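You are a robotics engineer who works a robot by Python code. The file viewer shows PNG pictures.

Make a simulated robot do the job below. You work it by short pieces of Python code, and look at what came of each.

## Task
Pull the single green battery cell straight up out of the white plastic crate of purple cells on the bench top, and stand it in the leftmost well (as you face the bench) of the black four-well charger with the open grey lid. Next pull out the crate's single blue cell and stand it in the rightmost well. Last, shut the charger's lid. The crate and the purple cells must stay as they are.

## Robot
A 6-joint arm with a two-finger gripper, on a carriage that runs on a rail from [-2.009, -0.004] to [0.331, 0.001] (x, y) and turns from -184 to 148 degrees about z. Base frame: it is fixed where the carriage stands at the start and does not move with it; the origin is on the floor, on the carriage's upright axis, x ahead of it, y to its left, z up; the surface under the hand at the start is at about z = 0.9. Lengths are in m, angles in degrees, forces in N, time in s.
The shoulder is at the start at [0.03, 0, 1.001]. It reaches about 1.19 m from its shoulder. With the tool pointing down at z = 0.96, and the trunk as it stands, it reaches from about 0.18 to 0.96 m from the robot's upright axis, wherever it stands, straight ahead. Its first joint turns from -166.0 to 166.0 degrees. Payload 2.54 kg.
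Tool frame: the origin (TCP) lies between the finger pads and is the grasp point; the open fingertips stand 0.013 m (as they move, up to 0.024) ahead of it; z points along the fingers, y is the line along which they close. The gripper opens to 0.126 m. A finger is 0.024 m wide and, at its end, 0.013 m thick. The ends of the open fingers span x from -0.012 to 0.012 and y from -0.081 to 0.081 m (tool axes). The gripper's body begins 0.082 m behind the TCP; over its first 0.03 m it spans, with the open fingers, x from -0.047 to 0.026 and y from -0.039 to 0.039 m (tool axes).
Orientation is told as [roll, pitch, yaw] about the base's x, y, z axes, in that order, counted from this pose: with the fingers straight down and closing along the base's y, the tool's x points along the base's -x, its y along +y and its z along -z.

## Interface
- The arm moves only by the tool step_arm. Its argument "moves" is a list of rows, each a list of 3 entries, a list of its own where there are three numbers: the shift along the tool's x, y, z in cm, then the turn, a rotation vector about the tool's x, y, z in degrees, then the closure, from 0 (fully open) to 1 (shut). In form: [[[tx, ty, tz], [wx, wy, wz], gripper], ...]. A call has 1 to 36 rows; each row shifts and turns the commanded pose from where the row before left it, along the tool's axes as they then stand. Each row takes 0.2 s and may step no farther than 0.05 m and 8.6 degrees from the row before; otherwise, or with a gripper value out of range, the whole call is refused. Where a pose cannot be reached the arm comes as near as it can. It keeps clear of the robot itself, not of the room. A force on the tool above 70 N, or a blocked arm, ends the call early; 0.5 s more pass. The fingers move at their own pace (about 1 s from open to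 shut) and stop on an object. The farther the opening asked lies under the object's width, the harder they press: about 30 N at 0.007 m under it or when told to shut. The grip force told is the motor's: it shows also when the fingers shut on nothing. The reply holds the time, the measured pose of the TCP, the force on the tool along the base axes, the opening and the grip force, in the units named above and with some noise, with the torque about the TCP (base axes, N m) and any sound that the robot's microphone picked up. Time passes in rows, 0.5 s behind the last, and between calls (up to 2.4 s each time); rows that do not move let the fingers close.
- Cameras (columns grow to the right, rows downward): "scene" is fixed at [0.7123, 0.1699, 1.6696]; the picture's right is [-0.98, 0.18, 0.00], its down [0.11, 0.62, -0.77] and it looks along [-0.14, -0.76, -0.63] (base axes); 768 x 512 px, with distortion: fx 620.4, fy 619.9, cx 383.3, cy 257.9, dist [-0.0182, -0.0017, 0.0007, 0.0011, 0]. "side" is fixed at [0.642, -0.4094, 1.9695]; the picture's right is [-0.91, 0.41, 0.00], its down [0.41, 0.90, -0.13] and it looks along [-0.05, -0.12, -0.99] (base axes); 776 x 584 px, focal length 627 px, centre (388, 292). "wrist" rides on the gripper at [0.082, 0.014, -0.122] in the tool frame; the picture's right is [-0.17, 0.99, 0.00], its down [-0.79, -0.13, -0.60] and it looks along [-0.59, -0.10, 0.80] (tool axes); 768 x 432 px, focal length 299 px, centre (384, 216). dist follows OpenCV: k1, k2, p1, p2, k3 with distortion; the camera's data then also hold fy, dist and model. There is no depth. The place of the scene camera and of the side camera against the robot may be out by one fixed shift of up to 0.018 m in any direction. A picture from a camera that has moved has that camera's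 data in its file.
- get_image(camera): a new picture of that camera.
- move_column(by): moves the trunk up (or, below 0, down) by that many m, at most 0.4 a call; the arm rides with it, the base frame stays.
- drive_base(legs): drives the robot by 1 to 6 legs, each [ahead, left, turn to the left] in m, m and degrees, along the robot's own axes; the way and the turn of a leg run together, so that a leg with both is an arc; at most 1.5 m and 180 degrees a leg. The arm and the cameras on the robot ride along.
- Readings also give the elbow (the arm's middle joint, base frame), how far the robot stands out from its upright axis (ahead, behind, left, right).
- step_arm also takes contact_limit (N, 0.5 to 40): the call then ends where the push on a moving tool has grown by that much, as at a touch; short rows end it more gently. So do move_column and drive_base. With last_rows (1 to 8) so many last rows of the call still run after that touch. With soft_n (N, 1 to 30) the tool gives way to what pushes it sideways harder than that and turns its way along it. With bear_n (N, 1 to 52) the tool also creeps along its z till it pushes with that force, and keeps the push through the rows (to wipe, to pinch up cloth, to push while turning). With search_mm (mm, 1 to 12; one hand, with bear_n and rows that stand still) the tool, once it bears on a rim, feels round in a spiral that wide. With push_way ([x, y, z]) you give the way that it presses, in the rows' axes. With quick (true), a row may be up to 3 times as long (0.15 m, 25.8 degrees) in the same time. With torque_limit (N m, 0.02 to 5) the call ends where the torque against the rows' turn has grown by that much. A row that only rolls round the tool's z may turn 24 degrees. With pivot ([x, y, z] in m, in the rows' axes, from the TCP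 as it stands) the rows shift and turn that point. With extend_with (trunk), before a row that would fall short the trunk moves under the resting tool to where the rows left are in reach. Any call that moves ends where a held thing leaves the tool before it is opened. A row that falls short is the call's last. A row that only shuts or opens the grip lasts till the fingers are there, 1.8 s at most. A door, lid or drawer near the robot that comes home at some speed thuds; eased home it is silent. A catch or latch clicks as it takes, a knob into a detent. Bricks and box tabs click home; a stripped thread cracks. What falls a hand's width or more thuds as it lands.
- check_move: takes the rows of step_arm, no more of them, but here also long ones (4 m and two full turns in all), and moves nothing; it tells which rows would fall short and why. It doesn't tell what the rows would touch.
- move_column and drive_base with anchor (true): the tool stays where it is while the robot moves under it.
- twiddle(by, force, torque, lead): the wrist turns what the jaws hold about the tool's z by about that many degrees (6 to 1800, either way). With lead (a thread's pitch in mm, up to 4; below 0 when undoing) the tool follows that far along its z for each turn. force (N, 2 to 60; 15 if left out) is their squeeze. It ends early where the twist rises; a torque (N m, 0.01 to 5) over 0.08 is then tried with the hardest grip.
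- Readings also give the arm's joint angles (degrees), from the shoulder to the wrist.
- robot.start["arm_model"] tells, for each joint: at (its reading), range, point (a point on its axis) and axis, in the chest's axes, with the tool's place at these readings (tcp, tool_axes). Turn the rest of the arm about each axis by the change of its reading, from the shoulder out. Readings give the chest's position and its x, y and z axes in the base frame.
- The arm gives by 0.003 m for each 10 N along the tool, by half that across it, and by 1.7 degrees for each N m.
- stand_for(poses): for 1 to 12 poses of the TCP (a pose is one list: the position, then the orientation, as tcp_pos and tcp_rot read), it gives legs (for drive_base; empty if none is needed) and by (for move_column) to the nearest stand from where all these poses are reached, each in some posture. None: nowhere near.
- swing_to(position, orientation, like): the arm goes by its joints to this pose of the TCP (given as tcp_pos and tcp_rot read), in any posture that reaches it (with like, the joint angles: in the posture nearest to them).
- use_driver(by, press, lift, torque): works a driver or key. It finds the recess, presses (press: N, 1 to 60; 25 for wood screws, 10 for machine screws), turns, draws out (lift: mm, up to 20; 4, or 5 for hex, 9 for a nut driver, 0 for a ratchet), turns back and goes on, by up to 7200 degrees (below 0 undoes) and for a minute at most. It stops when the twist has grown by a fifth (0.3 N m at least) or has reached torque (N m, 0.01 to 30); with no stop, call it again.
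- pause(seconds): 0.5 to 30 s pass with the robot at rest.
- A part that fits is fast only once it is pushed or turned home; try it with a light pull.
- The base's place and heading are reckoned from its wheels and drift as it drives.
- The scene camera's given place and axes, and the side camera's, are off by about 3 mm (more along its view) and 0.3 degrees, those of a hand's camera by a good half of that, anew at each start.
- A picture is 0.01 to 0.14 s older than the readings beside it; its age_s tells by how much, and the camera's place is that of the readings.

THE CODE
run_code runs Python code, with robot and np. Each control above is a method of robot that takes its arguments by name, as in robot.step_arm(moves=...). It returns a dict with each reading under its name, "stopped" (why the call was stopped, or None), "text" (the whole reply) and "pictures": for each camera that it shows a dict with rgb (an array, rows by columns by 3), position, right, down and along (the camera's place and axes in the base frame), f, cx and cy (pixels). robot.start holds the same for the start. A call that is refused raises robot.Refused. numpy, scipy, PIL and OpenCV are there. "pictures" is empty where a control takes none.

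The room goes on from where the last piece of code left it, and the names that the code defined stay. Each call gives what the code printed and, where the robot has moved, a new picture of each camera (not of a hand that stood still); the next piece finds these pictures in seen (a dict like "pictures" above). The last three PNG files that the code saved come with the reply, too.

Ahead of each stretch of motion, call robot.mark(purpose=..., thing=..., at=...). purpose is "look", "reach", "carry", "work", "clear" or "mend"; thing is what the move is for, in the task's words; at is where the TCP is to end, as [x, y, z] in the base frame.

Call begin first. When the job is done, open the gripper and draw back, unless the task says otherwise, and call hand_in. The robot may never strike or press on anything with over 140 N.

Request:
begin()

```text
The code runs in /workdir/runs/start0.
time: 0.0
tcp_pos: [0.1869, -0.4571, 1.2113]
tcp_rot: [-0.1, 0.1, 0.0]
ft_force: [-0.1, -0.2, 0.0]
ft_torque: [0.01, 0.01, -0.02]
gripper_width: 0.1247
finger_force: 0.0
joint angles: [71.0, -3.9, 0.0, 90.1, 0.0, 90.0, -71.1]
elbow: [0.0172, 0.0288, 1.4507]
trunk travel left (down, up): [-0.222, 0.268]
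robot x, y, heading: [0.0024, 0.0003, 0.1]
stands out: [0.562, 2.239, 0.306, 0.538]
chest position: [0.0006, 0.0, 1.0014]
chest axes: [[1.0, 0.0, 0.0], [0.0, 1.0, 0.0], [0.0, 0.0, 1.0]]
at 0 s; pictures: scene, wrist, side
```

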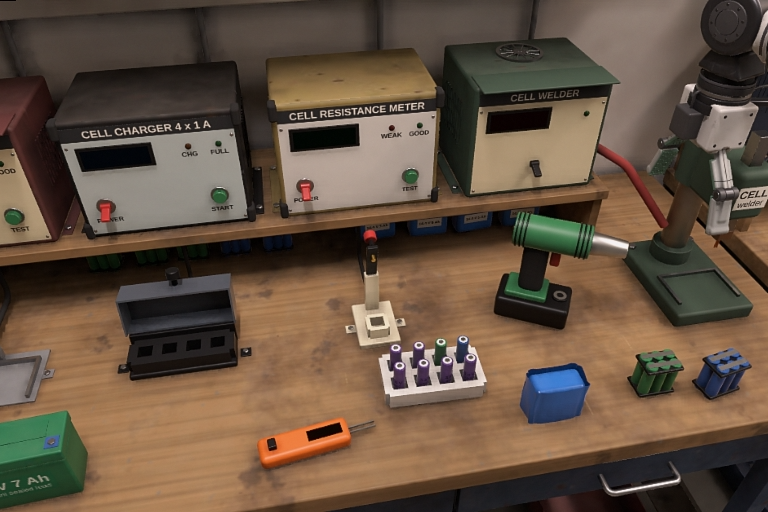

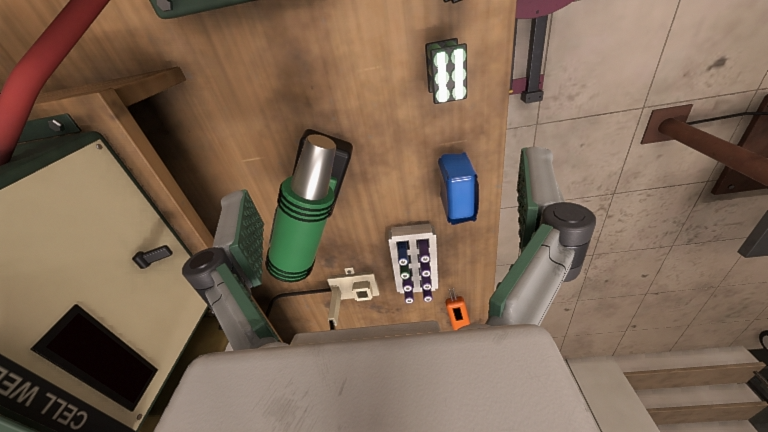

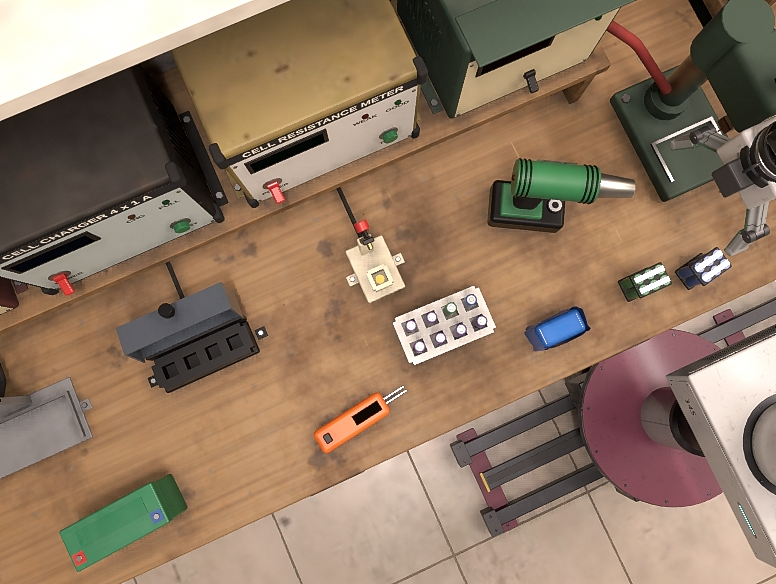

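```python
from PIL import Image
import cv2, json
S=robot.start
print({k:v for k,v in S.items() if k not in('pictures','text')})
P=S['pictures']
for k,p in P.items(): print(k,{a:b for a,b in p.items() if a!='rgb'})
def crop(p,box,sc,name):
    im=Image.fromarray(np.asarray(p['rgb']).astype(np.uint8)).crop(box)
    im=im.resize((int(im.width*sc),int(im.height*sc)),Image.BICUBIC); im.save(name)
crop(P['scene'],(360,320,500,420),7,'a.png')
crop(P['scene'],(100,255,270,395),6,'b.png')
crop(P['side'],(105,265,285,405),6,'c.png')
```

```text
{'stopped': None, 'time': 0.0, 'tcp_pos': [0.1869, -0.4571, 1.2113], 'tcp_rot': [-0.1, 0.1, 0.0], 'ft_force': [-0.1, -0.2, 0.0], 'ft_torque': [0.01, 0.01, -0.02], 'gripper_width': 0.1247, 'finger_force': 0.0, 'joint angles': [71.0, -3.9, 0.0, 90.1, 0.0, 90.0, -71.1], 'elbow': [0.0172, 0.0288, 1.4507], 'trunk travel left (down, up)': [-0.222, 0.268], 'robot x, y, heading': [0.0024, 0.0003, 0.1], 'stands out': [0.562, 2.239, 0.306, 0.538], 'chest position': [0.0006, 0.0, 1.0014], 'chest axes': [[1.0, 0.0, 0.0], [0.0, 1.0, 0.0], [0.0, 0.0, 1.0]], 'arm_model': {'at': [71.05, -3.85, 0.0, 90.07, -0.01, 90.0, -71.05], 'range': [[-164.0, 164.0], [-52.0, 84.0], [0.0, 0.0], [28.0, 167.0], [-164.0, 164.0], [-115.0, 115.0], [-172.0, 172.0]], 'point': [[0.03, 0.0, -0.178], [0.03, 0.0, 0.0], [0.0271, 0.0085, 0.1339], [0.0202, 0.0284, 0.4462], [0.1543, -0.362, 0.4457], [0.1868, -0.4566, 0.4457], [0.1868, -0.4566, 0.3807]], 'axis': [[0.0, 0.0, -1.0], [0.0, 0.0, 0.0], [0.0, 0.0, 0.0], [0.0, 0.0, 0.0], [0.3248, -0.9458, 0.0], [0.9458, 0.3248, -0.0001], [-0.0001, -0.0001, -1.0]], 'slides': [False, False, False, False, False, False, False], 'tcp': [0.1868, -0.4566, 0.2099], 'tool_axes': [[-1.0, -0.0001, 0.0001], [-0.0001, 1.0, -0.0001], [-0.0001, -0.0001, -1.0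]]}}
scene {'position': array([0.7123, 0.1699, 1.6696]), 'right': array([-0.984,  0.178,  0.   ]), 'down': array([ 0.1127,  0.6232, -0.7739]), 'along': array([-0.1378, -0.7616, -0.6333]), 'f': 620.4, 'cx': 383.3, 'cy': 257.9, 'fy': 619.9, 'dist': array([-0.0182, -0.0017,  0.0007,  0.0011,  0.    ]), 'model': 'radial', 'age_s': 0.036}
wrist {'position': array([ 0.105 , -0.4413,  1.3335]), 'right': array([1.67e-01, 9.86e-01, 4.00e-04]), 'down': array([ 0.7901, -0.1342,  0.598 ]), 'along': array([ 0.5897, -0.0995, -0.8015]), 'f': 299.1, 'cx': 384.0, 'cy': 216.0, 'age_s': 0.043}
side {'position': array([ 0.642 , -0.4094,  1.9695]), 'right': array([-0.9118,  0.4106,  0.    ]), 'down': array([ 0.4073,  0.9044, -0.127 ]), 'along': array([-0.0521, -0.1158, -0.9919]), 'f': 627.1, 'cx': 388.0, 'cy': 292.0, 'age_s': 0.033}
at 0 s; pictures: a.png, b.png, c.png
```

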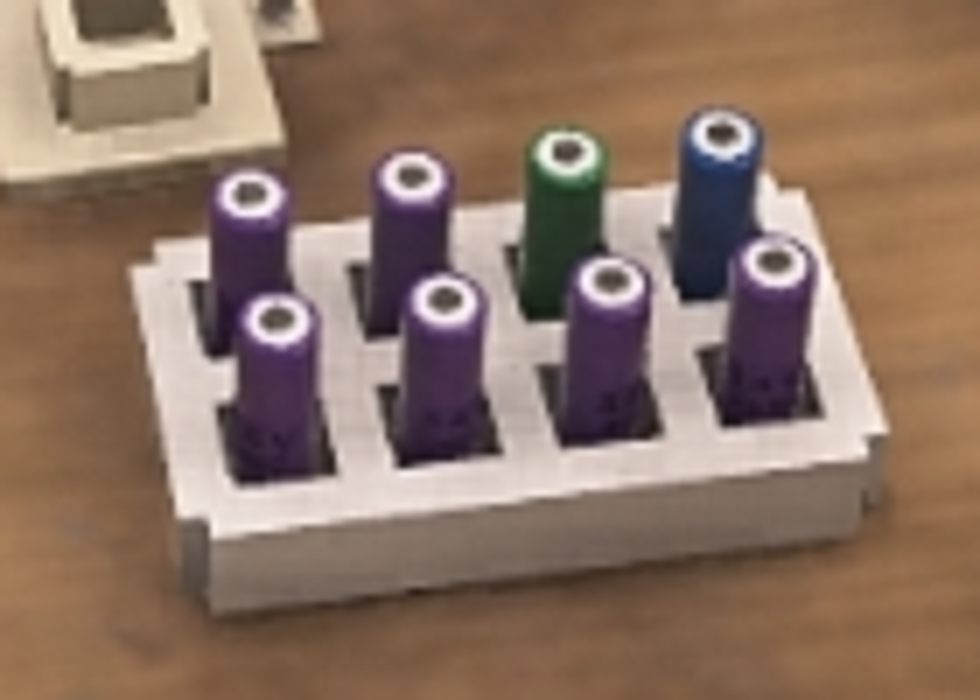

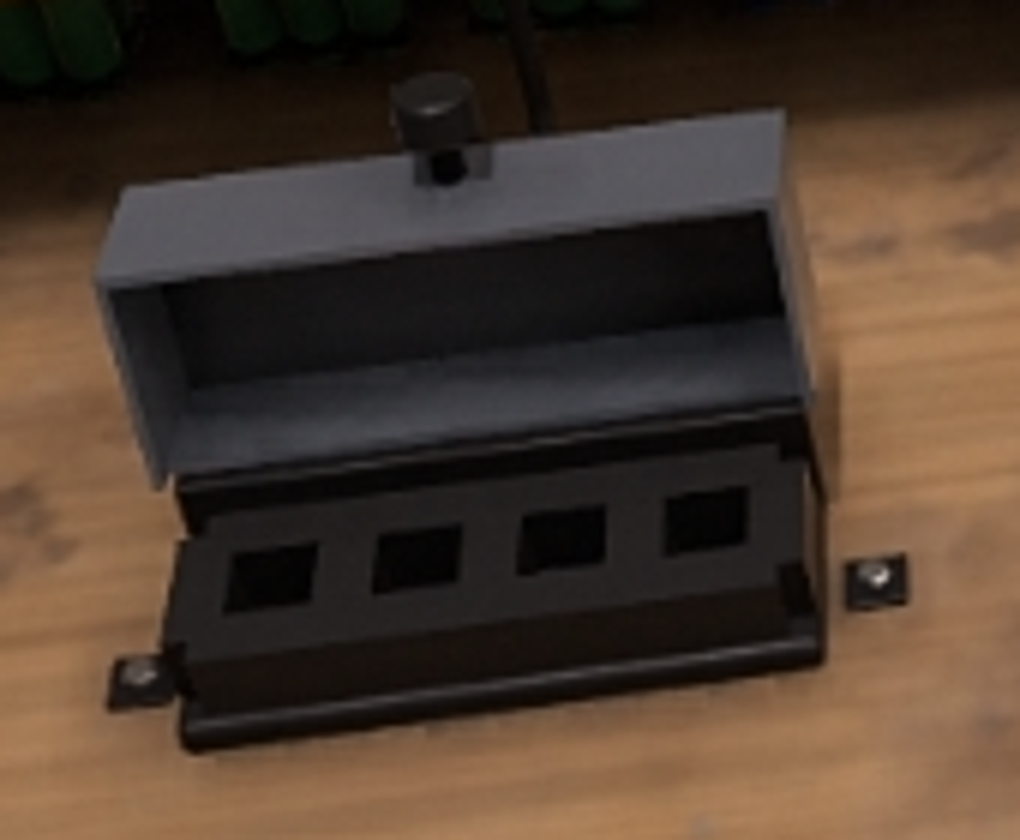

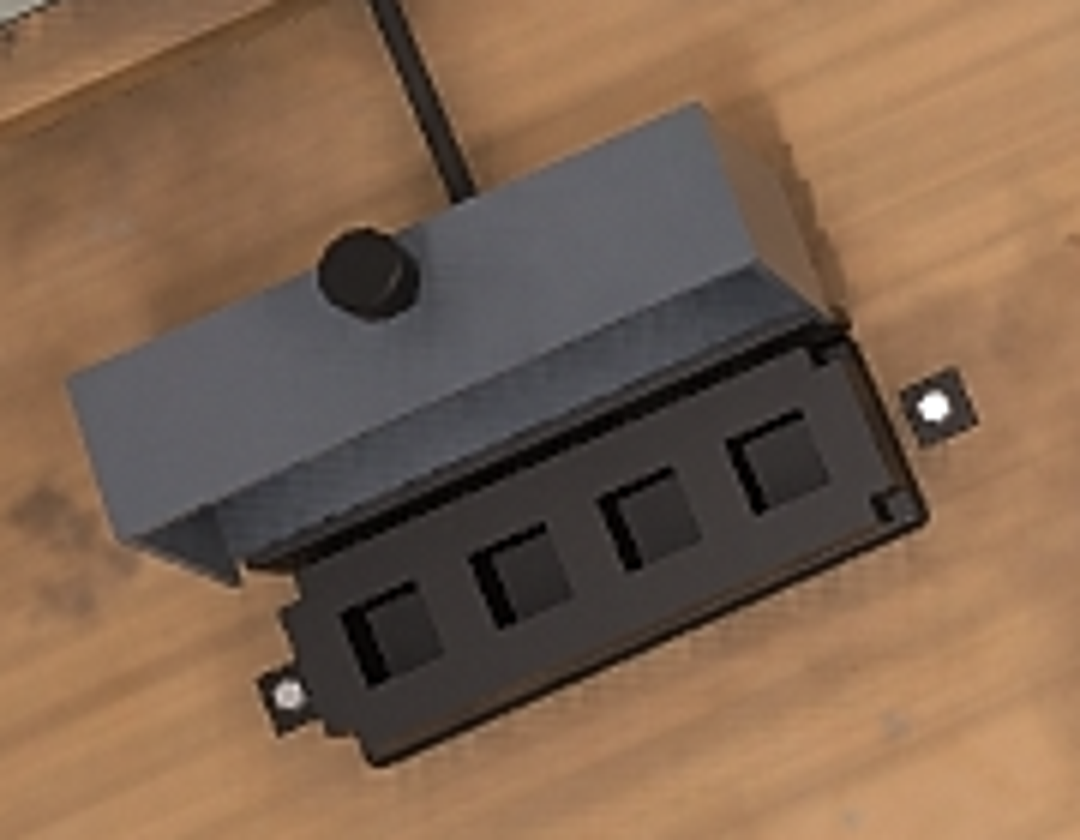

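```python
def avg(cam,n=6):
    ps=[robot.get_image(camera=cam)['pictures'][cam] for i in range(n)]
    p=dict(ps[-1]); p['rgb']=np.clip(np.mean([np.asarray(q['rgb'],float) for q in ps],0)+.5,0,255).astype(np.uint8); return p
P0={c:avg(c) for c in ('scene','side','wrist')}
crop(P0['side'],(380,270,510,375),8,'a.png')
crop(P0['wrist'],(370,210,460,315),9,'b.png')
crop(P0['side'],(640,80,776,300),4,'c.png')
```

```text
at 0 s; pictures: a.png, b.png, c.png
```

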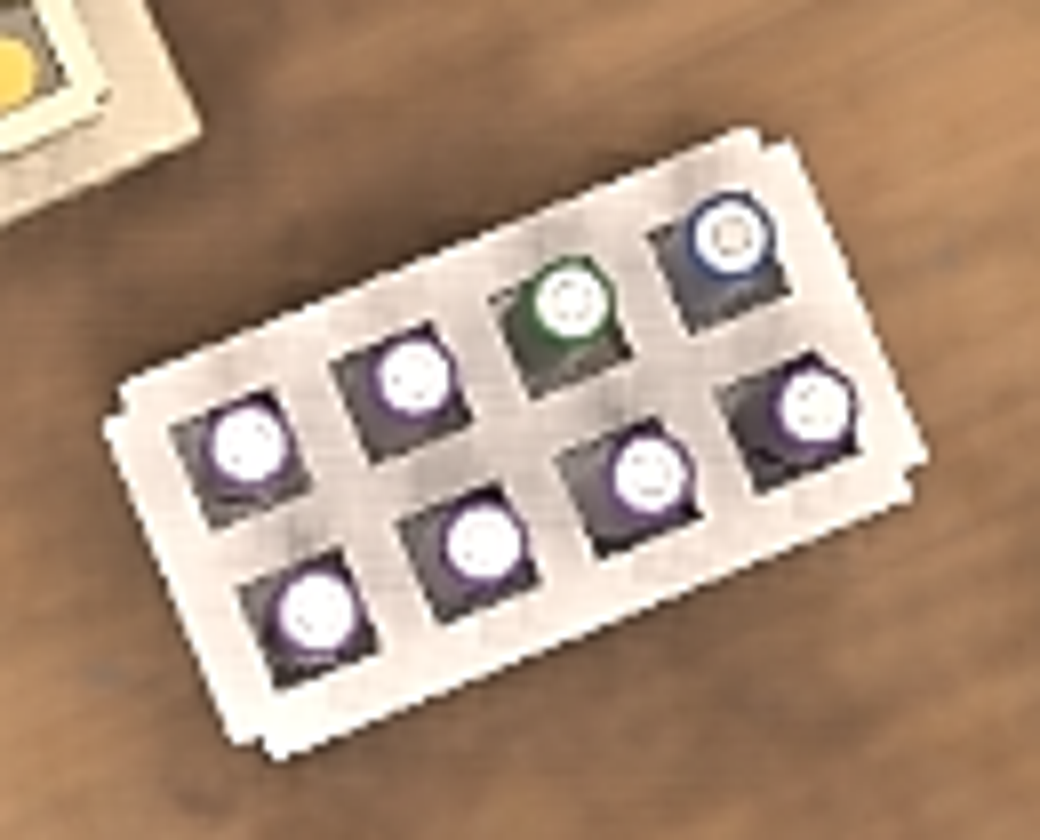

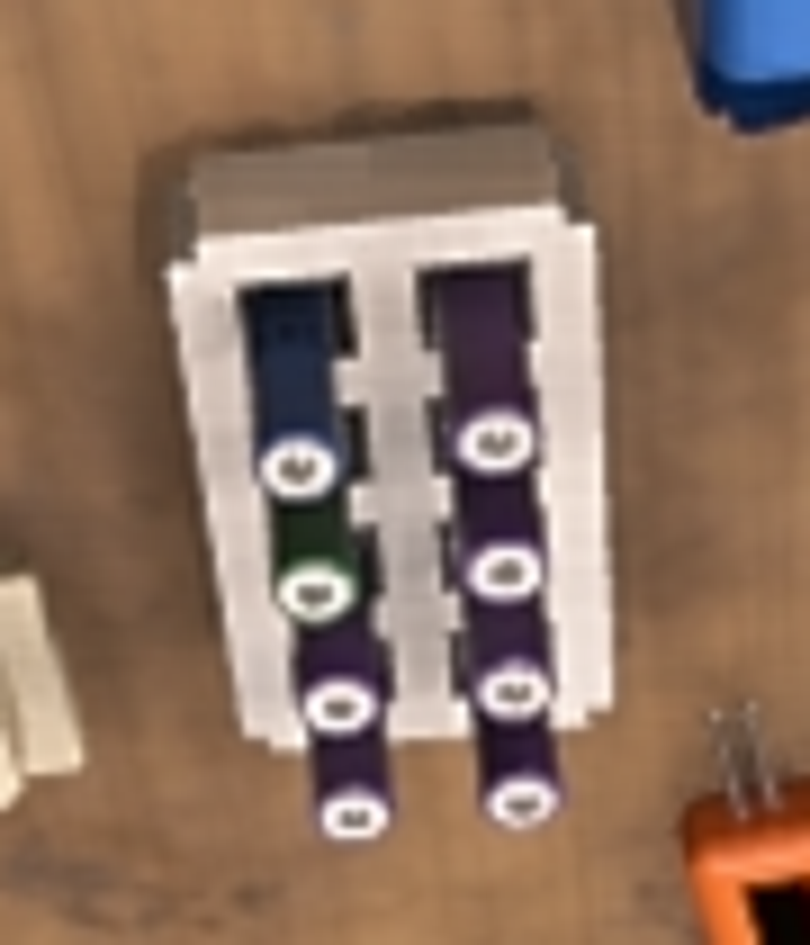

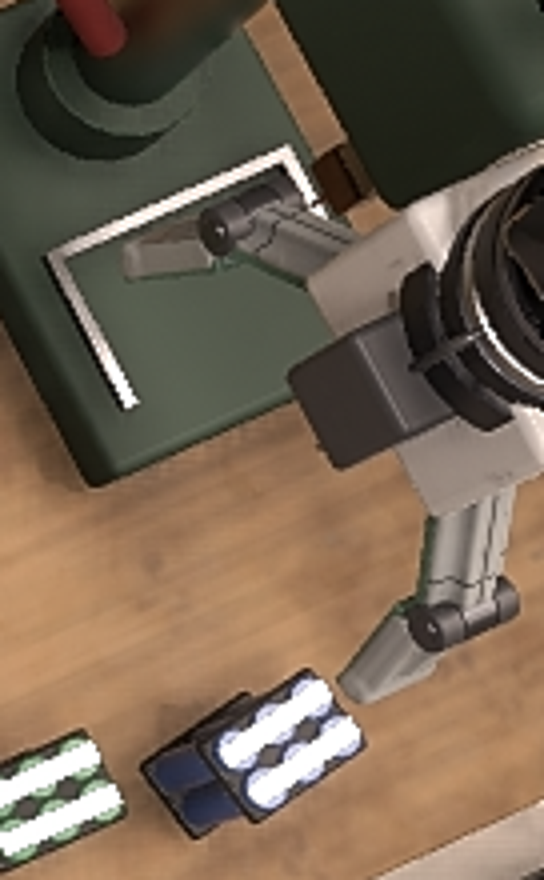

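```python
def ray(p,uv):
    u,v=uv
    fx=p['f']; fy=p.get('fy',fx)
    if 'dist' in p:
        K=np.array([[fx,0,p['cx']],[0,fy,p['cy']],[0,0,1]])
        x,y=cv2.undistortPoints(np.array([[[u,v]]],float),K,np.array(p['dist'],float))[0,0]
    else: x,y=(u-p['cx'])/fx,(v-p['cy'])/fy
    d=x*np.array(p['right'])+y*np.array(p['down'])+np.array(p['along'])
    return np.array(p['position'],float),d/np.linalg.norm(d)
def proj(p,X):
    d=np.array(X,float)-p['position']; c=np.array([d@p['right'],d@p['down'],d@p['along']])
    fx=p['f']; fy=p.get('fy',fx)
    K=np.array([[fx,0,p['cx']],[0,fy,p['cy']],[0,0,1]])
    return cv2.projectPoints(c.reshape(1,3),np.zeros(3),np.zeros(3),K,np.array(p.get('dist',np.zeros(5)),float))[0].ravel()
def tri(rs):
    A=np.zeros((3,3));b=np.zeros(3)
    for o,d in rs:
        M=np.eye(3)-np.outer(d,d);A+=M;b+=M@o
    X=np.linalg.solve(A,b)
    return X,[round(float(np.linalg.norm(np.cross(X-o,d)))*1000,1) for o,d in rs]
def onz(p,uv,z):
    o,d=ray(p,uv); return o+d*(z-o[2])/d[2]
def px(box,sc,xy): return (box[0]+xy[0]/sc-.5,box[1]+xy[1]/sc-.5)
np.set_printoptions(precision=4,suppress=True)
sc_c=[(720,133),(567,151),(412,176),(250,193),(775,262),(609,281),(445,299),(277,318)]
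sd_c=[(731,235),(571,300),(414,377),(250,443),(815,406),(651,475),(485,542),(318,611)]
wr_c=[(297,467),(314,592),(339,707),(353,817),(496,442),(504,572),(514,691),(521,803)]
for a,b,c in zip(sc_c,sd_c,wr_c):
    r=[ray(P0['scene'],px((360,320),7,a)),ray(P0['side'],px((380,270),8,b)),ray(P0['wrist'],px((370,210),9,c))]
    print(tri(r[:2]),tri(r[1:]),tri(r))
print('wells')
sc_w=[(272,577),(417,558),(562,539),(706,520)]
sd_w=[(394,634),(523,576),(651,519),(779,463)]
def t2(a,b): return tri([ray(P0['scene'],px((100,255),6,a)),ray(P0['side'],px((105,265),6,b))])
for a,b in zip(sc_w,sd_w): print(t2(a,b))
print('lid')
for n,a,b in [('TL back',(124,187),(66,381)),('TR back',(784,108),(697,101)),('TL front',(96,281),(118,542)),('TR front',(778,198),(762,256)),('hingeL',(160,488),(238,588)),('knob',(432,91),(361,270)),('screwL',(139,673),(288,693)),('screwR',(876,574),(933,405)),('baseFL',(188,745),(376,768)),('baseFR',(822,655),(929,520))]:
    print(n,t2(a,b))
print('crate')
for n,a,b in [('',(215,540),(278,760)),('',(868,460),(914,494)),('',(155,243),(120,385)),('',(773,176),(750,126))]:
    print(tri([ray(P0['scene'],px((360,320),7,a)),ray(P0['side'],px((380,270),8,b))]))
```

```text
(array([ 0.4728, -0.4618,  0.9649]), [0.9, 0.9]) (array([ 0.4727, -0.4664,  0.9704]), [5.0, 5.0]) (array([ 0.4735, -0.4653,  0.966 ]), [3.3, 4.0, 6.8])
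(array([ 0.5075, -0.4631,  0.9643]), [0.6, 0.6]) (array([ 0.5075, -0.4676,  0.9705]), [5.0, 5.0]) (array([ 0.5083, -0.4664,  0.966 ]), [3.7, 3.8, 7.0])
(array([ 0.5428, -0.4619,  0.9643]), [0.6, 0.6]) (array([ 0.5426, -0.4667,  0.9705]), [5.2, 5.2]) (array([ 0.5436, -0.4655,  0.966 ]), [3.8, 4.0, 7.3])
(array([ 0.5785, -0.4634,  0.9642]), [0.7, 0.7]) (array([ 0.578 , -0.4681,  0.9709]), [5.2, 5.2]) (array([ 0.5793, -0.4669,  0.9662]), [3.9, 4.0, 7.3])
(array([ 0.4718, -0.4235,  0.9645]), [0.5, 0.5]) (array([ 0.4724, -0.4285,  0.9703]), [5.1, 5.1]) (array([ 0.4728, -0.427 ,  0.966 ]), [3.7, 3.9, 7.1])
(array([ 0.5079, -0.4245,  0.9646]), [0.8, 0.8]) (array([ 0.5081, -0.4297,  0.9705]), [5.4, 5.4]) (array([ 0.5089, -0.4283,  0.9659]), [3.7, 4.2, 7.4])
(array([ 0.5437, -0.426 ,  0.9645]), [0.6, 0.6]) (array([ 0.5438, -0.4309,  0.9704]), [5.2, 5.2]) (array([ 0.5447, -0.4295,  0.9661]), [3.7, 3.9, 7.2])
(array([ 0.5799, -0.4272,  0.9645]), [0.6, 0.6]) (array([ 0.5798, -0.4323,  0.9705]), [5.3, 5.3]) (array([ 0.5808, -0.4309,  0.9661]), [3.8, 4.1, 7.4])
wells
(array([ 0.9686, -0.5601,  0.9269]), [0.3, 0.3])
(array([ 0.9306, -0.5603,  0.9269]), [0.5, 0.5])
(array([ 0.8924, -0.5603,  0.9271]), [0.5, 0.5])
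(array([ 0.8542, -0.56  ,  0.9277]), [0.5, 0.5])
lid
TL back (array([ 1.0004, -0.6453,  0.9967]), [0.6, 0.6])
TR back (array([ 0.8234, -0.6459,  0.9975]), [0.5, 0.5])
TL front (array([ 0.9998, -0.5996,  1.004 ]), [0.0, 0.0])
TR front (array([ 0.8228, -0.5999,  1.0045]), [1.1, 1.1])
hingeL (array([ 0.9987, -0.5875,  0.9385]), [0.1, 0.1])
knob (array([ 0.9113, -0.6335,  1.0273]), [0.5, 0.5])
screwL (array([ 1.0117, -0.5616,  0.8952]), [0.0, 0.0])
screwR (array([ 0.8136, -0.5617,  0.8964]), [0.1, 0.1])
baseFL (array([ 0.9953, -0.5317,  0.8972]), [0.7, 0.7])
baseFR (array([ 0.8274, -0.5317,  0.8992]), [0.5, 0.5])
crate
(array([ 0.5976, -0.4033,  0.9239]), [0.5, 0.5])
(array([ 0.4542, -0.399 ,  0.9242]), [0.7, 0.7])
(array([ 0.5955, -0.4876,  0.9247]), [0.5, 0.5])
(array([ 0.4516, -0.483 ,  0.9242]), [0.0, 0.0])
at 0 s; pictures: none, as the robot has not moved
```

```python
def tt(a,b): return tri([ray(P0['scene'],a),ray(P0['side'],b)])
for n,a,b in [('gun nozzle',(630,248),(634,186)),('gun rear',(516,228),(514,177)),('tester red',(370,237),(362,226)),('power sw',(105,212),(66,286)),('start btn',(220,196),(181,226)),('power2',(305,191),(277,192)),('test btn',(410,177),(390,135)),('welder sw',(537,173),(532,87)),('shelf corner',(607,190),(609,63))]:
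    print(n,tt(a,b))
for z in (1.4,1.5,1.6): print(z,onz(P0['side'],(0,117),z),onz(P0['side'],(290,0),z))
r=robot.stand_for(poses=[[0.508,-0.47,0.97,0,0,-45],[0.97,-0.57,0.96,0,0,-90],[0.97,-0.57,1.08,0,0,-90],[0.91,-0.645,1.08,0,0,-90]])
print(r['text'])
crop(P0['scene'],(630,0,768,260),4,'a.png')
crop(P0['wrist'],(150,120,630,380),2.5,'b.png')
```

```text
gun nozzle (array([ 0.1972, -0.5094,  1.0678]), [0.1, 0.1])
gun rear (array([ 0.3526, -0.5956,  1.0643]), [0.3, 0.3])
tester red (array([ 0.5899, -0.6219,  1.0582]), [1.1, 1.1])
power sw (array([ 1.0034, -0.7024,  1.1041]), [1.2, 1.2])
start btn (array([ 0.8245, -0.7158,  1.1043]), [0.3, 0.3])
power2 (array([ 0.6837, -0.706 ,  1.1038]), [2.2, 2.2])
test btn (array([ 0.503 , -0.7168,  1.1046]), [2.4, 2.4])
welder sw (array([ 0.2811, -0.7002,  1.0985]), [0.7, 0.7])
shelf corner (array([ 0.1328, -0.7048,  1.0436]), [1.9, 1.9])
1.4 [ 0.8792 -0.7799  1.4   ] [ 0.5814 -0.7764  1.4   ]
1.5 [ 0.8376 -0.7148  1.5   ] [ 0.592 -0.712  1.5  ]
1.6 [ 0.7959 -0.6498  1.6   ] [ 0.6027 -0.6475  1.6   ]
legs: [[0.3347, 0.0007, 0.0]]
by: 0.2
at 0 s; pictures: scene, wrist, side, a.png, b.png
```

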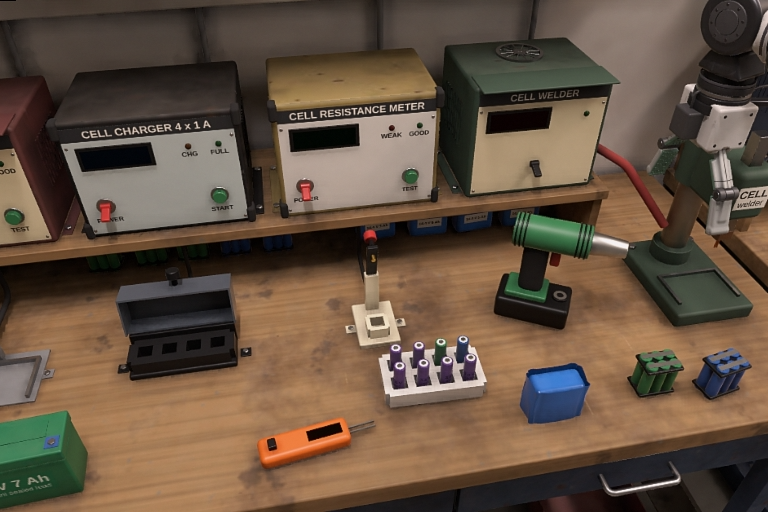

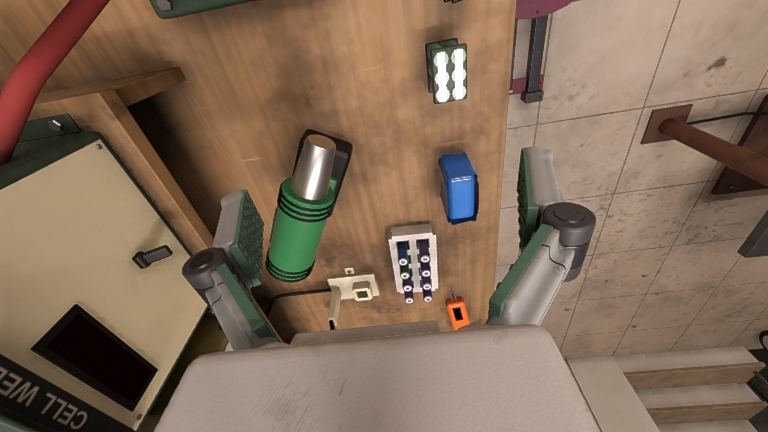

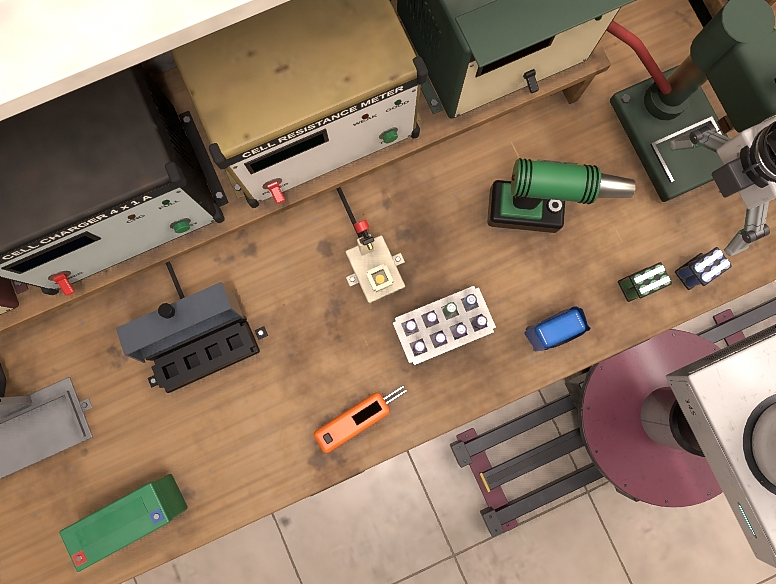

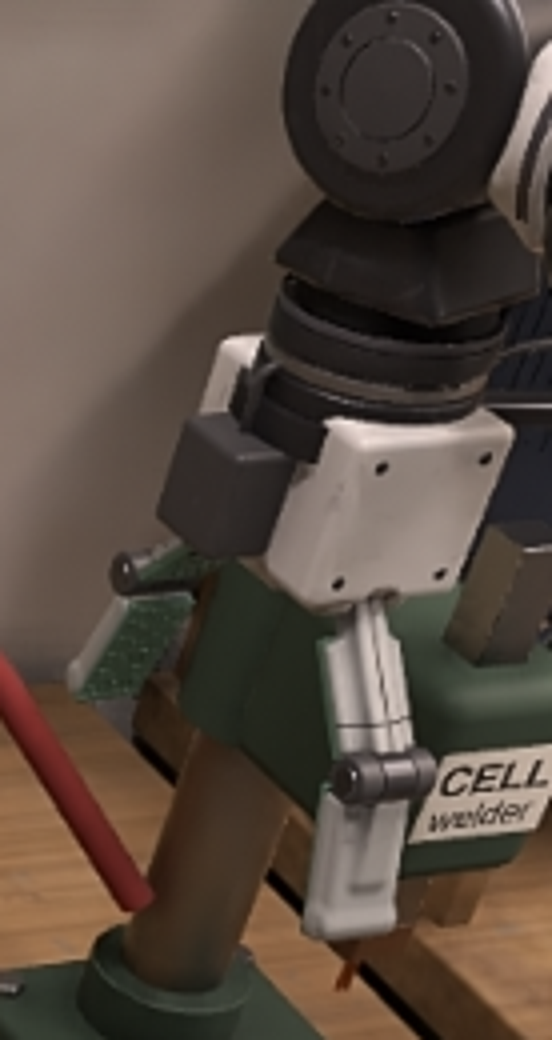

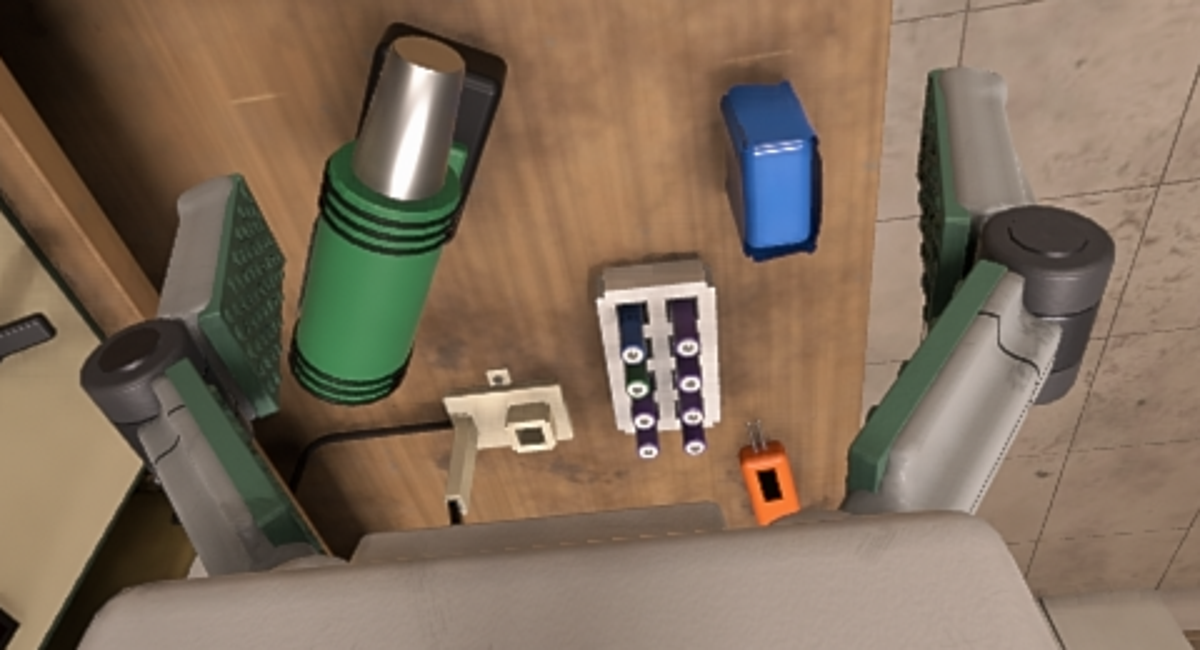

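```python
def tg(a,b): return tri([ray(P0['scene'],px((630,0),4,a)),ray(P0['side'],px((640,80),4,b))])
k1=tg((122,573),(218,233));k2=tg((343,777),(428,629));print(k1,k2,(k1[0]+k2[0])/2)
t1=tg((72,693),(127,277));t2_=tg((304,925),(339,685));print(t1,t2_,(t1[0]+t2_[0])/2)
# wrist view in tool coords
W=P0['wrist']
def onx(p,uv,x):
    o,d=ray(p,uv); return o+d*(x-o[0])/d[0]
tcp=np.array(S['tcp_pos'])
for n,xy,x in [('R tip pad',(929,71),.012),('R tip back',(1003,75),.012),('R pad top',(945,217),.012),('R back up',(1034,203),.012),('R knuckle',(1048,237),.016),('Rk out',(1113,255),.016),('Rk in',(983,230),.016),('L tip pad',(241,175),.012),('L tip back',(179,200),.012),('L pad top',(219,312),.012),('L back up',(160,315),.012),('L knuckle',(130,350),.016)]:
    print(n,onx(W,px((150,120),2.5,xy),tcp[0]-x)-tcp)
```

```text
(array([ 0.1979, -0.5129,  1.2519]), [1.8, 1.8]) (array([ 0.1989, -0.3814,  1.2532]), [1.7, 1.7]) [ 0.1984 -0.4471  1.2525]
(array([ 0.1984, -0.5193,  1.1996]), [1.6, 1.6]) (array([ 0.1991, -0.3746,  1.2013]), [0.6, 0.6]) [ 0.1987 -0.4469  1.2004]
R tip pad [-0.012   0.0708 -0.0125]
R tip back [-0.012   0.0819 -0.0066]
R pad top [-0.012   0.0568  0.0331]
R back up [-0.012   0.0694  0.0326]
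R knuckle [-0.016   0.0646  0.0452]
Rk out [-0.016   0.0699  0.0501]
Rk in [-0.016   0.0579  0.0421]
L tip pad [-0.012  -0.0699 -0.0128]
L tip back [-0.012  -0.0808 -0.006 ]
L pad top [-0.012  -0.0558  0.0328]
L back up [-0.012  -0.0666  0.0315]
L knuckle [-0.016 -0.063  0.044]
at 0 s; pictures: none, as the robot has not moved
```

```python
def show(r):
    print({k:r[k] for k in ('stopped','time','tcp_pos','tcp_rot','ft_force','ft_torque','gripper_width','finger_force','joint angles','robot x, y, heading','chest position') if k in r})
    ex=[k for k in r if k not in S]
    for k in ex: print(k,r[k])
robot.mark(purpose='reach',thing='green battery cell',at=[0.512,-0.456,1.211])
r=robot.drive_base(legs=[[0.325,0,0]]);print(r['text'])
last=r
```

```text
time: 2.5
tcp_pos: [0.51, -0.4561, 1.2114]
tcp_rot: [-0.1, 0.1, 0.0]
ft_force: [0.2, -0.4, 0.2]
ft_torque: [-0.01, -0.05, 0.02]
gripper_width: 0.1247
finger_force: 0.1
joint angles: [71.0, -3.9, 0.0, 90.1, 0.0, 90.0, -71.0]
elbow: [0.342, 0.0285, 1.4463]
trunk travel left (down, up): [-0.222, 0.268]
robot x, y, heading: [0.3239, 0.0012, 0.1]
stands out: [0.238, 2.563, 0.307, 0.537]
chest position: [0.3242, 0.0001, 1.0016]
chest axes: [[1.0, 0.0, 0.0002], [0.0, 1.0, -0.0002], [-0.0002, 0.0002, 1.0]]
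at 2 s; pictures: scene, wrist, side
```

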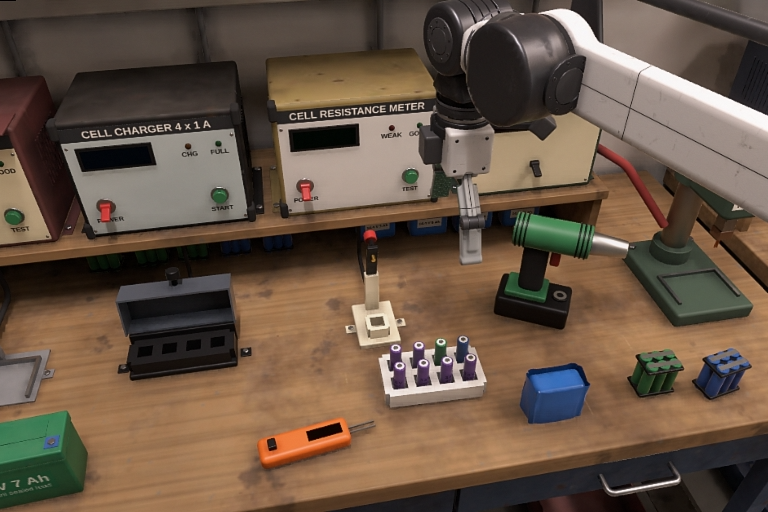

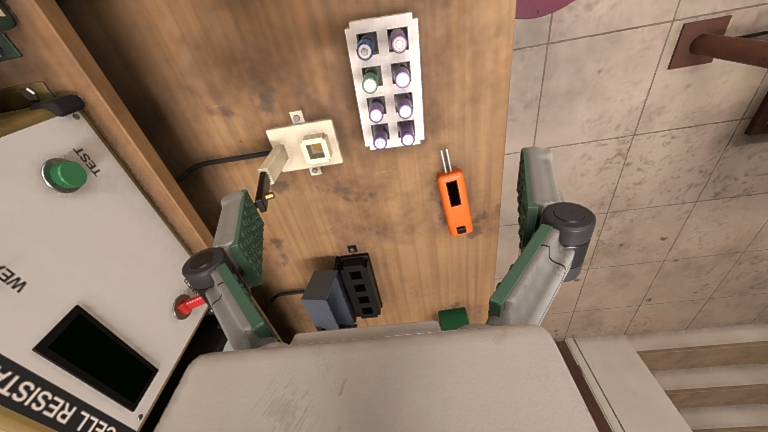

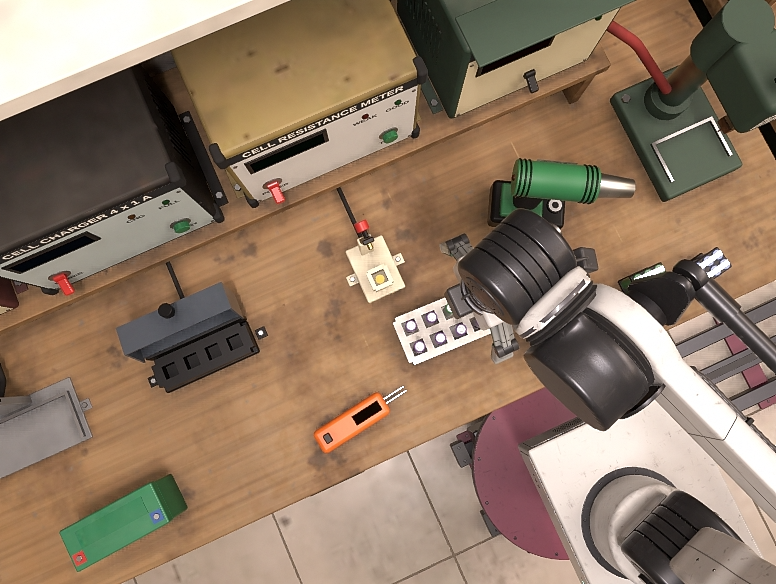

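```python
P1={c:avg(c) for c in ('scene','side','wrist')}
crop(P1['wrist'],(335,5,435,160),7,'a.png')
crop(P1['wrist'],(295,235,395,335),9,'b.png')
crop(P1['scene'],(400,90,570,280),5,'c.png')
from scipy.spatial.transform import Rotation as Rot, Slerp
R0=np.diag([-1.,1,-1])
def Rof(rpy): return Rot.from_euler('xyz',rpy,degrees=True).as_matrix()@R0
def rows_from(poses,p,R):
    rows=[]
    for q,Q,g in poses:
        rows.append([list(map(float,R.T@(q-p)*100)),list(map(float,Rot.from_matrix(R.T@Q).as_rotvec(degrees=True))),float(g)])
        p,R=q,Q
    return rows
def chk(lst):
    rows=rows_from([(np.array(a[:3]),Rof(a[3:]),0) for a in lst],np.array(last['tcp_pos']),Rof(last['tcp_rot']))
    print(robot.check_move(moves=rows)['text'])
chk([[0.508,-0.473,0.97,0,0,-45],[0.508,-0.473,1.08,0,0,-45],[0.97,-0.57,1.06,0,0,-90],[0.97,-0.57,0.96,0,0,-90],[0.91,-0.645,1.08,0,0,-90],[0.91,-0.645,1.03,0,0,-90],[0.91,-0.51,0.97,0,0,-90]])
print({a:b for a,b in P1['wrist'].items() if a!='rgb'})
```

```text
every row is in reach
{'position': array([ 0.4288, -0.4413,  1.3332]), 'right': array([0.1651, 0.9863, 0.0001]), 'down': array([ 0.79  , -0.1323,  0.5986]), 'along': array([ 0.5904, -0.0987, -0.8011]), 'f': 299.1, 'cx': 384.0, 'cy': 216.0, 'age_s': 0.045}
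at 2 s; pictures: scene, wrist, side, a.png, b.png, c.png
```

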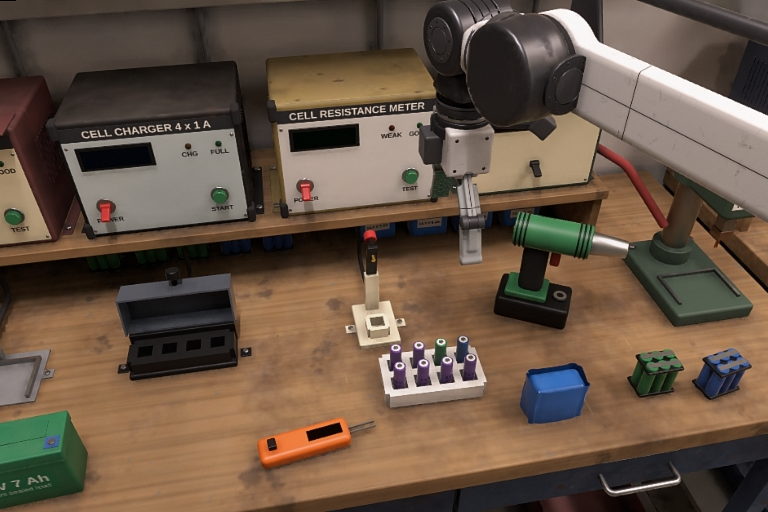

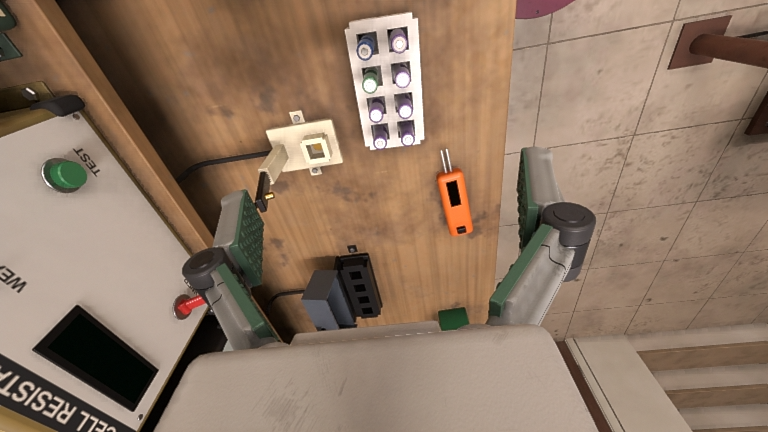

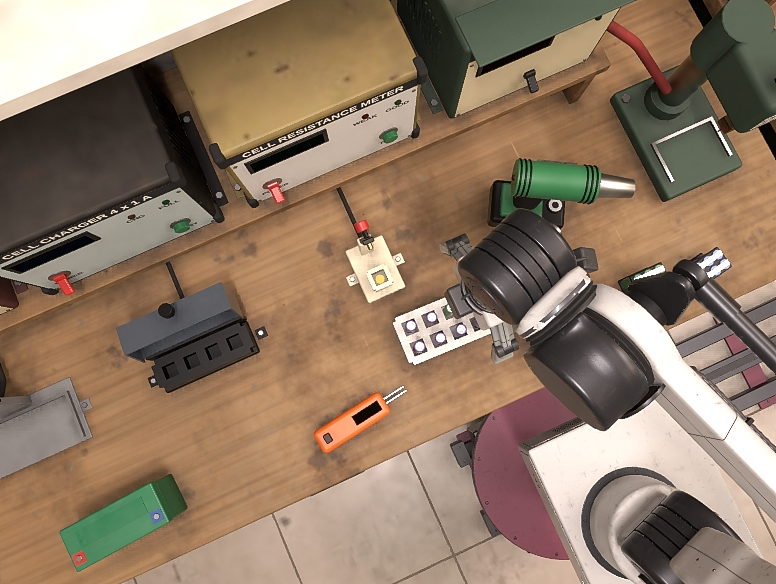

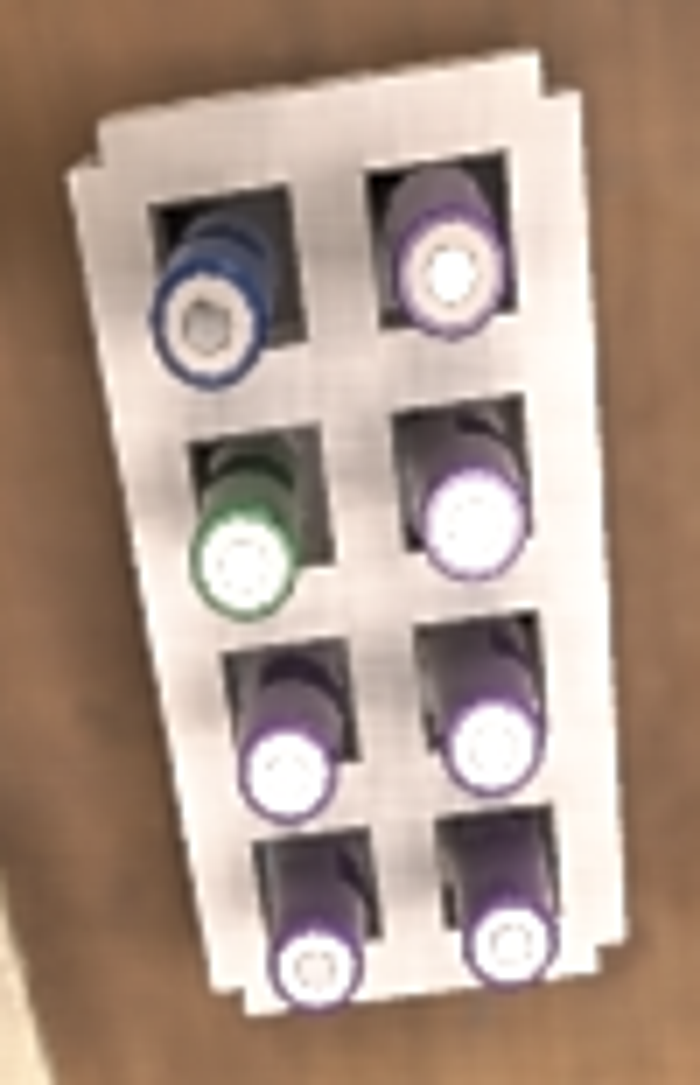

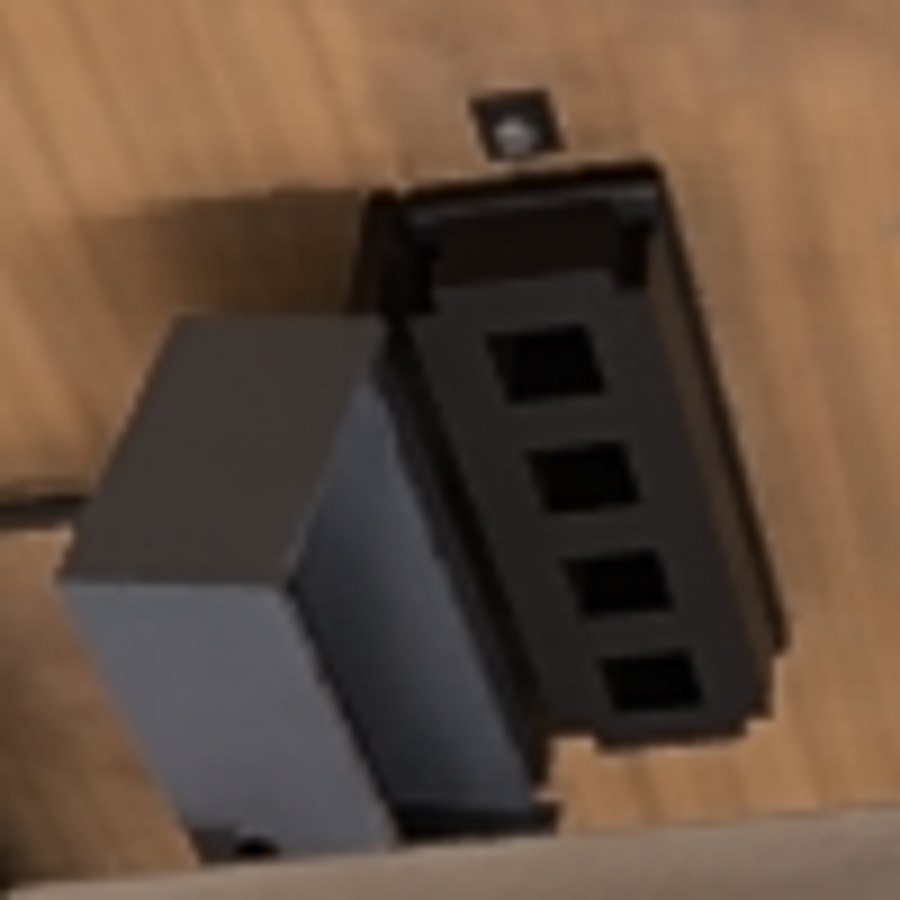

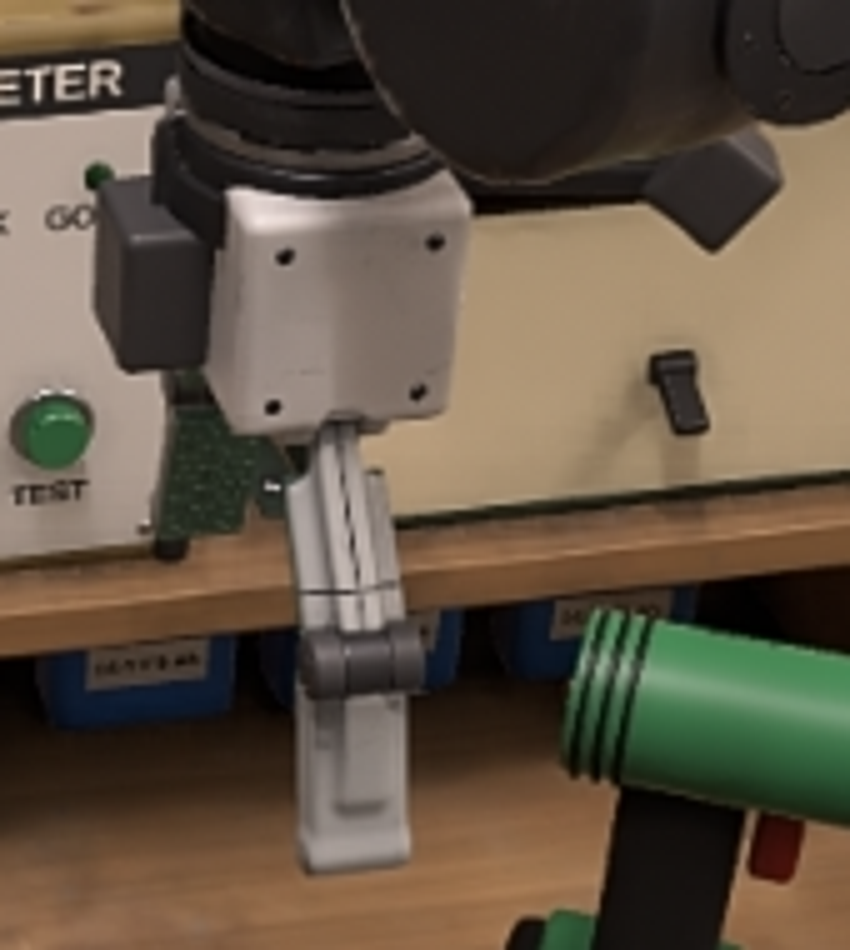

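```python
w1_c=[(208,325),(244,566),(287,773),(316,968),(451,274),(473,522),(491,745),(509,943)]
FC=[]
for a,b,c,d in zip(sc_c,sd_c,wr_c,w1_c):
    F=tri([ray(P0['scene'],px((360,320),7,a)),ray(P0['side'],px((380,270),8,b))])[0];FC.append(F)
    X=tri([ray(P0['wrist'],px((370,210),9,c)),ray(P1['wrist'],px((335,5),7,d))])
    print(X,X[0]-F)
for xy in [(652,681),(619,583),(585,478),(547,364)]: print(onz(P1['wrist'],px((295,235),9,xy),0.932))
for xy in [(150,203),(290,183),(308,343),(188,443),(322,423),(336,562)]: print(onz(P1['wrist'],px((335,5),7,xy),0.929))
for xy in [(151,325),(268,325),(191,566),(298,566)]: print(onz(P1['wrist'],px((335,5),7,xy),0.969))
print('lid side')
for xy in [(180,316),(388,318),(288,588),(57,579)]: print(onx(P1['wrist'],px((295,235),9,xy),0.824))
```

```text
(array([ 0.4751, -0.4711,  0.9681]), [0.5, 0.5]) [ 0.0023 -0.0093  0.0032]
(array([ 0.5103, -0.4724,  0.9681]), [0.4, 0.4]) [ 0.0028 -0.0093  0.0038]
(array([ 0.5445, -0.4716,  0.9691]), [0.5, 0.5]) [ 0.0017 -0.0097  0.0048]
(array([ 0.5804, -0.4729,  0.9692]), [0.6, 0.6]) [ 0.0019 -0.0095  0.005 ]
(array([ 0.4744, -0.4332,  0.9685]), [0.4, 0.4]) [ 0.0027 -0.0096  0.004 ]
(array([ 0.5096, -0.4346,  0.9693]), [0.5, 0.5]) [ 0.0016 -0.01    0.0047]
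(array([ 0.5455, -0.4358,  0.9692]), [0.3, 0.3]) [ 0.0018 -0.0099  0.0047]
(array([ 0.5813, -0.4372,  0.9696]), [0.4, 0.4]) [ 0.0014 -0.01    0.0051]
[ 0.9721 -0.57    0.932 ]
[ 0.934  -0.5702  0.932 ]
[ 0.896  -0.5701  0.932 ]
[ 0.8577 -0.5702  0.932 ]
[ 0.461  -0.4796  0.929 ]
[ 0.462  -0.4562  0.929 ]
[ 0.4856 -0.4574  0.929 ]
[ 0.4974 -0.481   0.929 ]
[ 0.4982 -0.4572  0.929 ]
[ 0.5211 -0.4586  0.929 ]
[ 0.4735 -0.4792  0.969 ]
[ 0.4765 -0.4615  0.969 ]
[ 0.5087 -0.4804  0.969 ]
[ 0.5116 -0.4632  0.969 ]
lid side
[ 0.824  -0.6416  0.9379]
[ 0.824  -0.5953  0.9456]
[ 0.824  -0.6061  1.0123]
[ 0.824  -0.6534  1.0042]
at 2 s; pictures: none, as the robot has not moved
```

```python
def state(n=8):
    rs=[robot.get_image(camera='wrist') for i in range(n)]
    if 'tcp_pos' not in rs[0]: return np.array(last['tcp_pos']),np.array(last['tcp_rot'])
    return np.mean([r['tcp_pos'] for r in rs],0),np.mean([r['tcp_rot'] for r in rs],0)
print(state(), robot.get_image(camera='wrist').keys())
G=0.0
def ease(t): return t*t*(3-2*t)
def line(p1,rpy1,g1,n,start=None,**kw):
    global G,last
    p,rpy=state() if start is None else start
    R=Rof(rpy);Q=Rof(rpy1); sl=Slerp([0,1],Rot.from_matrix([R,Q]))
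    poses=[]
    for i in range(1,n+1):
        s=ease(i/n); poses.append((p+(np.array(p1)-p)*s,sl(s).as_matrix(),G+(g1-G)*min(1,i/max(1,n-2))))
    last=robot.step_arm(moves=rows_from(poses,p,R),**kw);G=g1;show(last);return last
robot.mark(purpose='reach',thing='green battery cell',at=[0.5098,-0.4726,1.012])
r=line([0.5098,-0.4726,1.012],[0,0,-42],0.73,9,start=(np.array([0.5104,-0.4564,1.2113]),np.array([0,0,0.])))
```

```text
(array([ 0.51  , -0.4561,  1.2114]), array([-0.1,  0.1,  0. ])) dict_keys(['stopped', 'text', 'taken', 'pictures'])
{'stopped': None, 'time': 4.7, 'tcp_pos': [0.5096, -0.4726, 1.0124], 'tcp_rot': [0.0, 0.0, -42.0], 'ft_force': [0.2, -0.2, -0.1], 'ft_torque': [0.01, -0.02, 0.02], 'gripper_width': 0.0331, 'finger_force': 0.0, 'joint angles': [71.7, 4.7, 0.0, 118.9, 0.0, 90.0, -29.7], 'robot x, y, heading': [0.3244, 0.0011, 0.1], 'chest position': [0.3252, 0.0008, 1.0018]}
joints allow a turn about the tool's z of [200.0, -140.0]
at 5 s; pictures: scene, wrist, side
```

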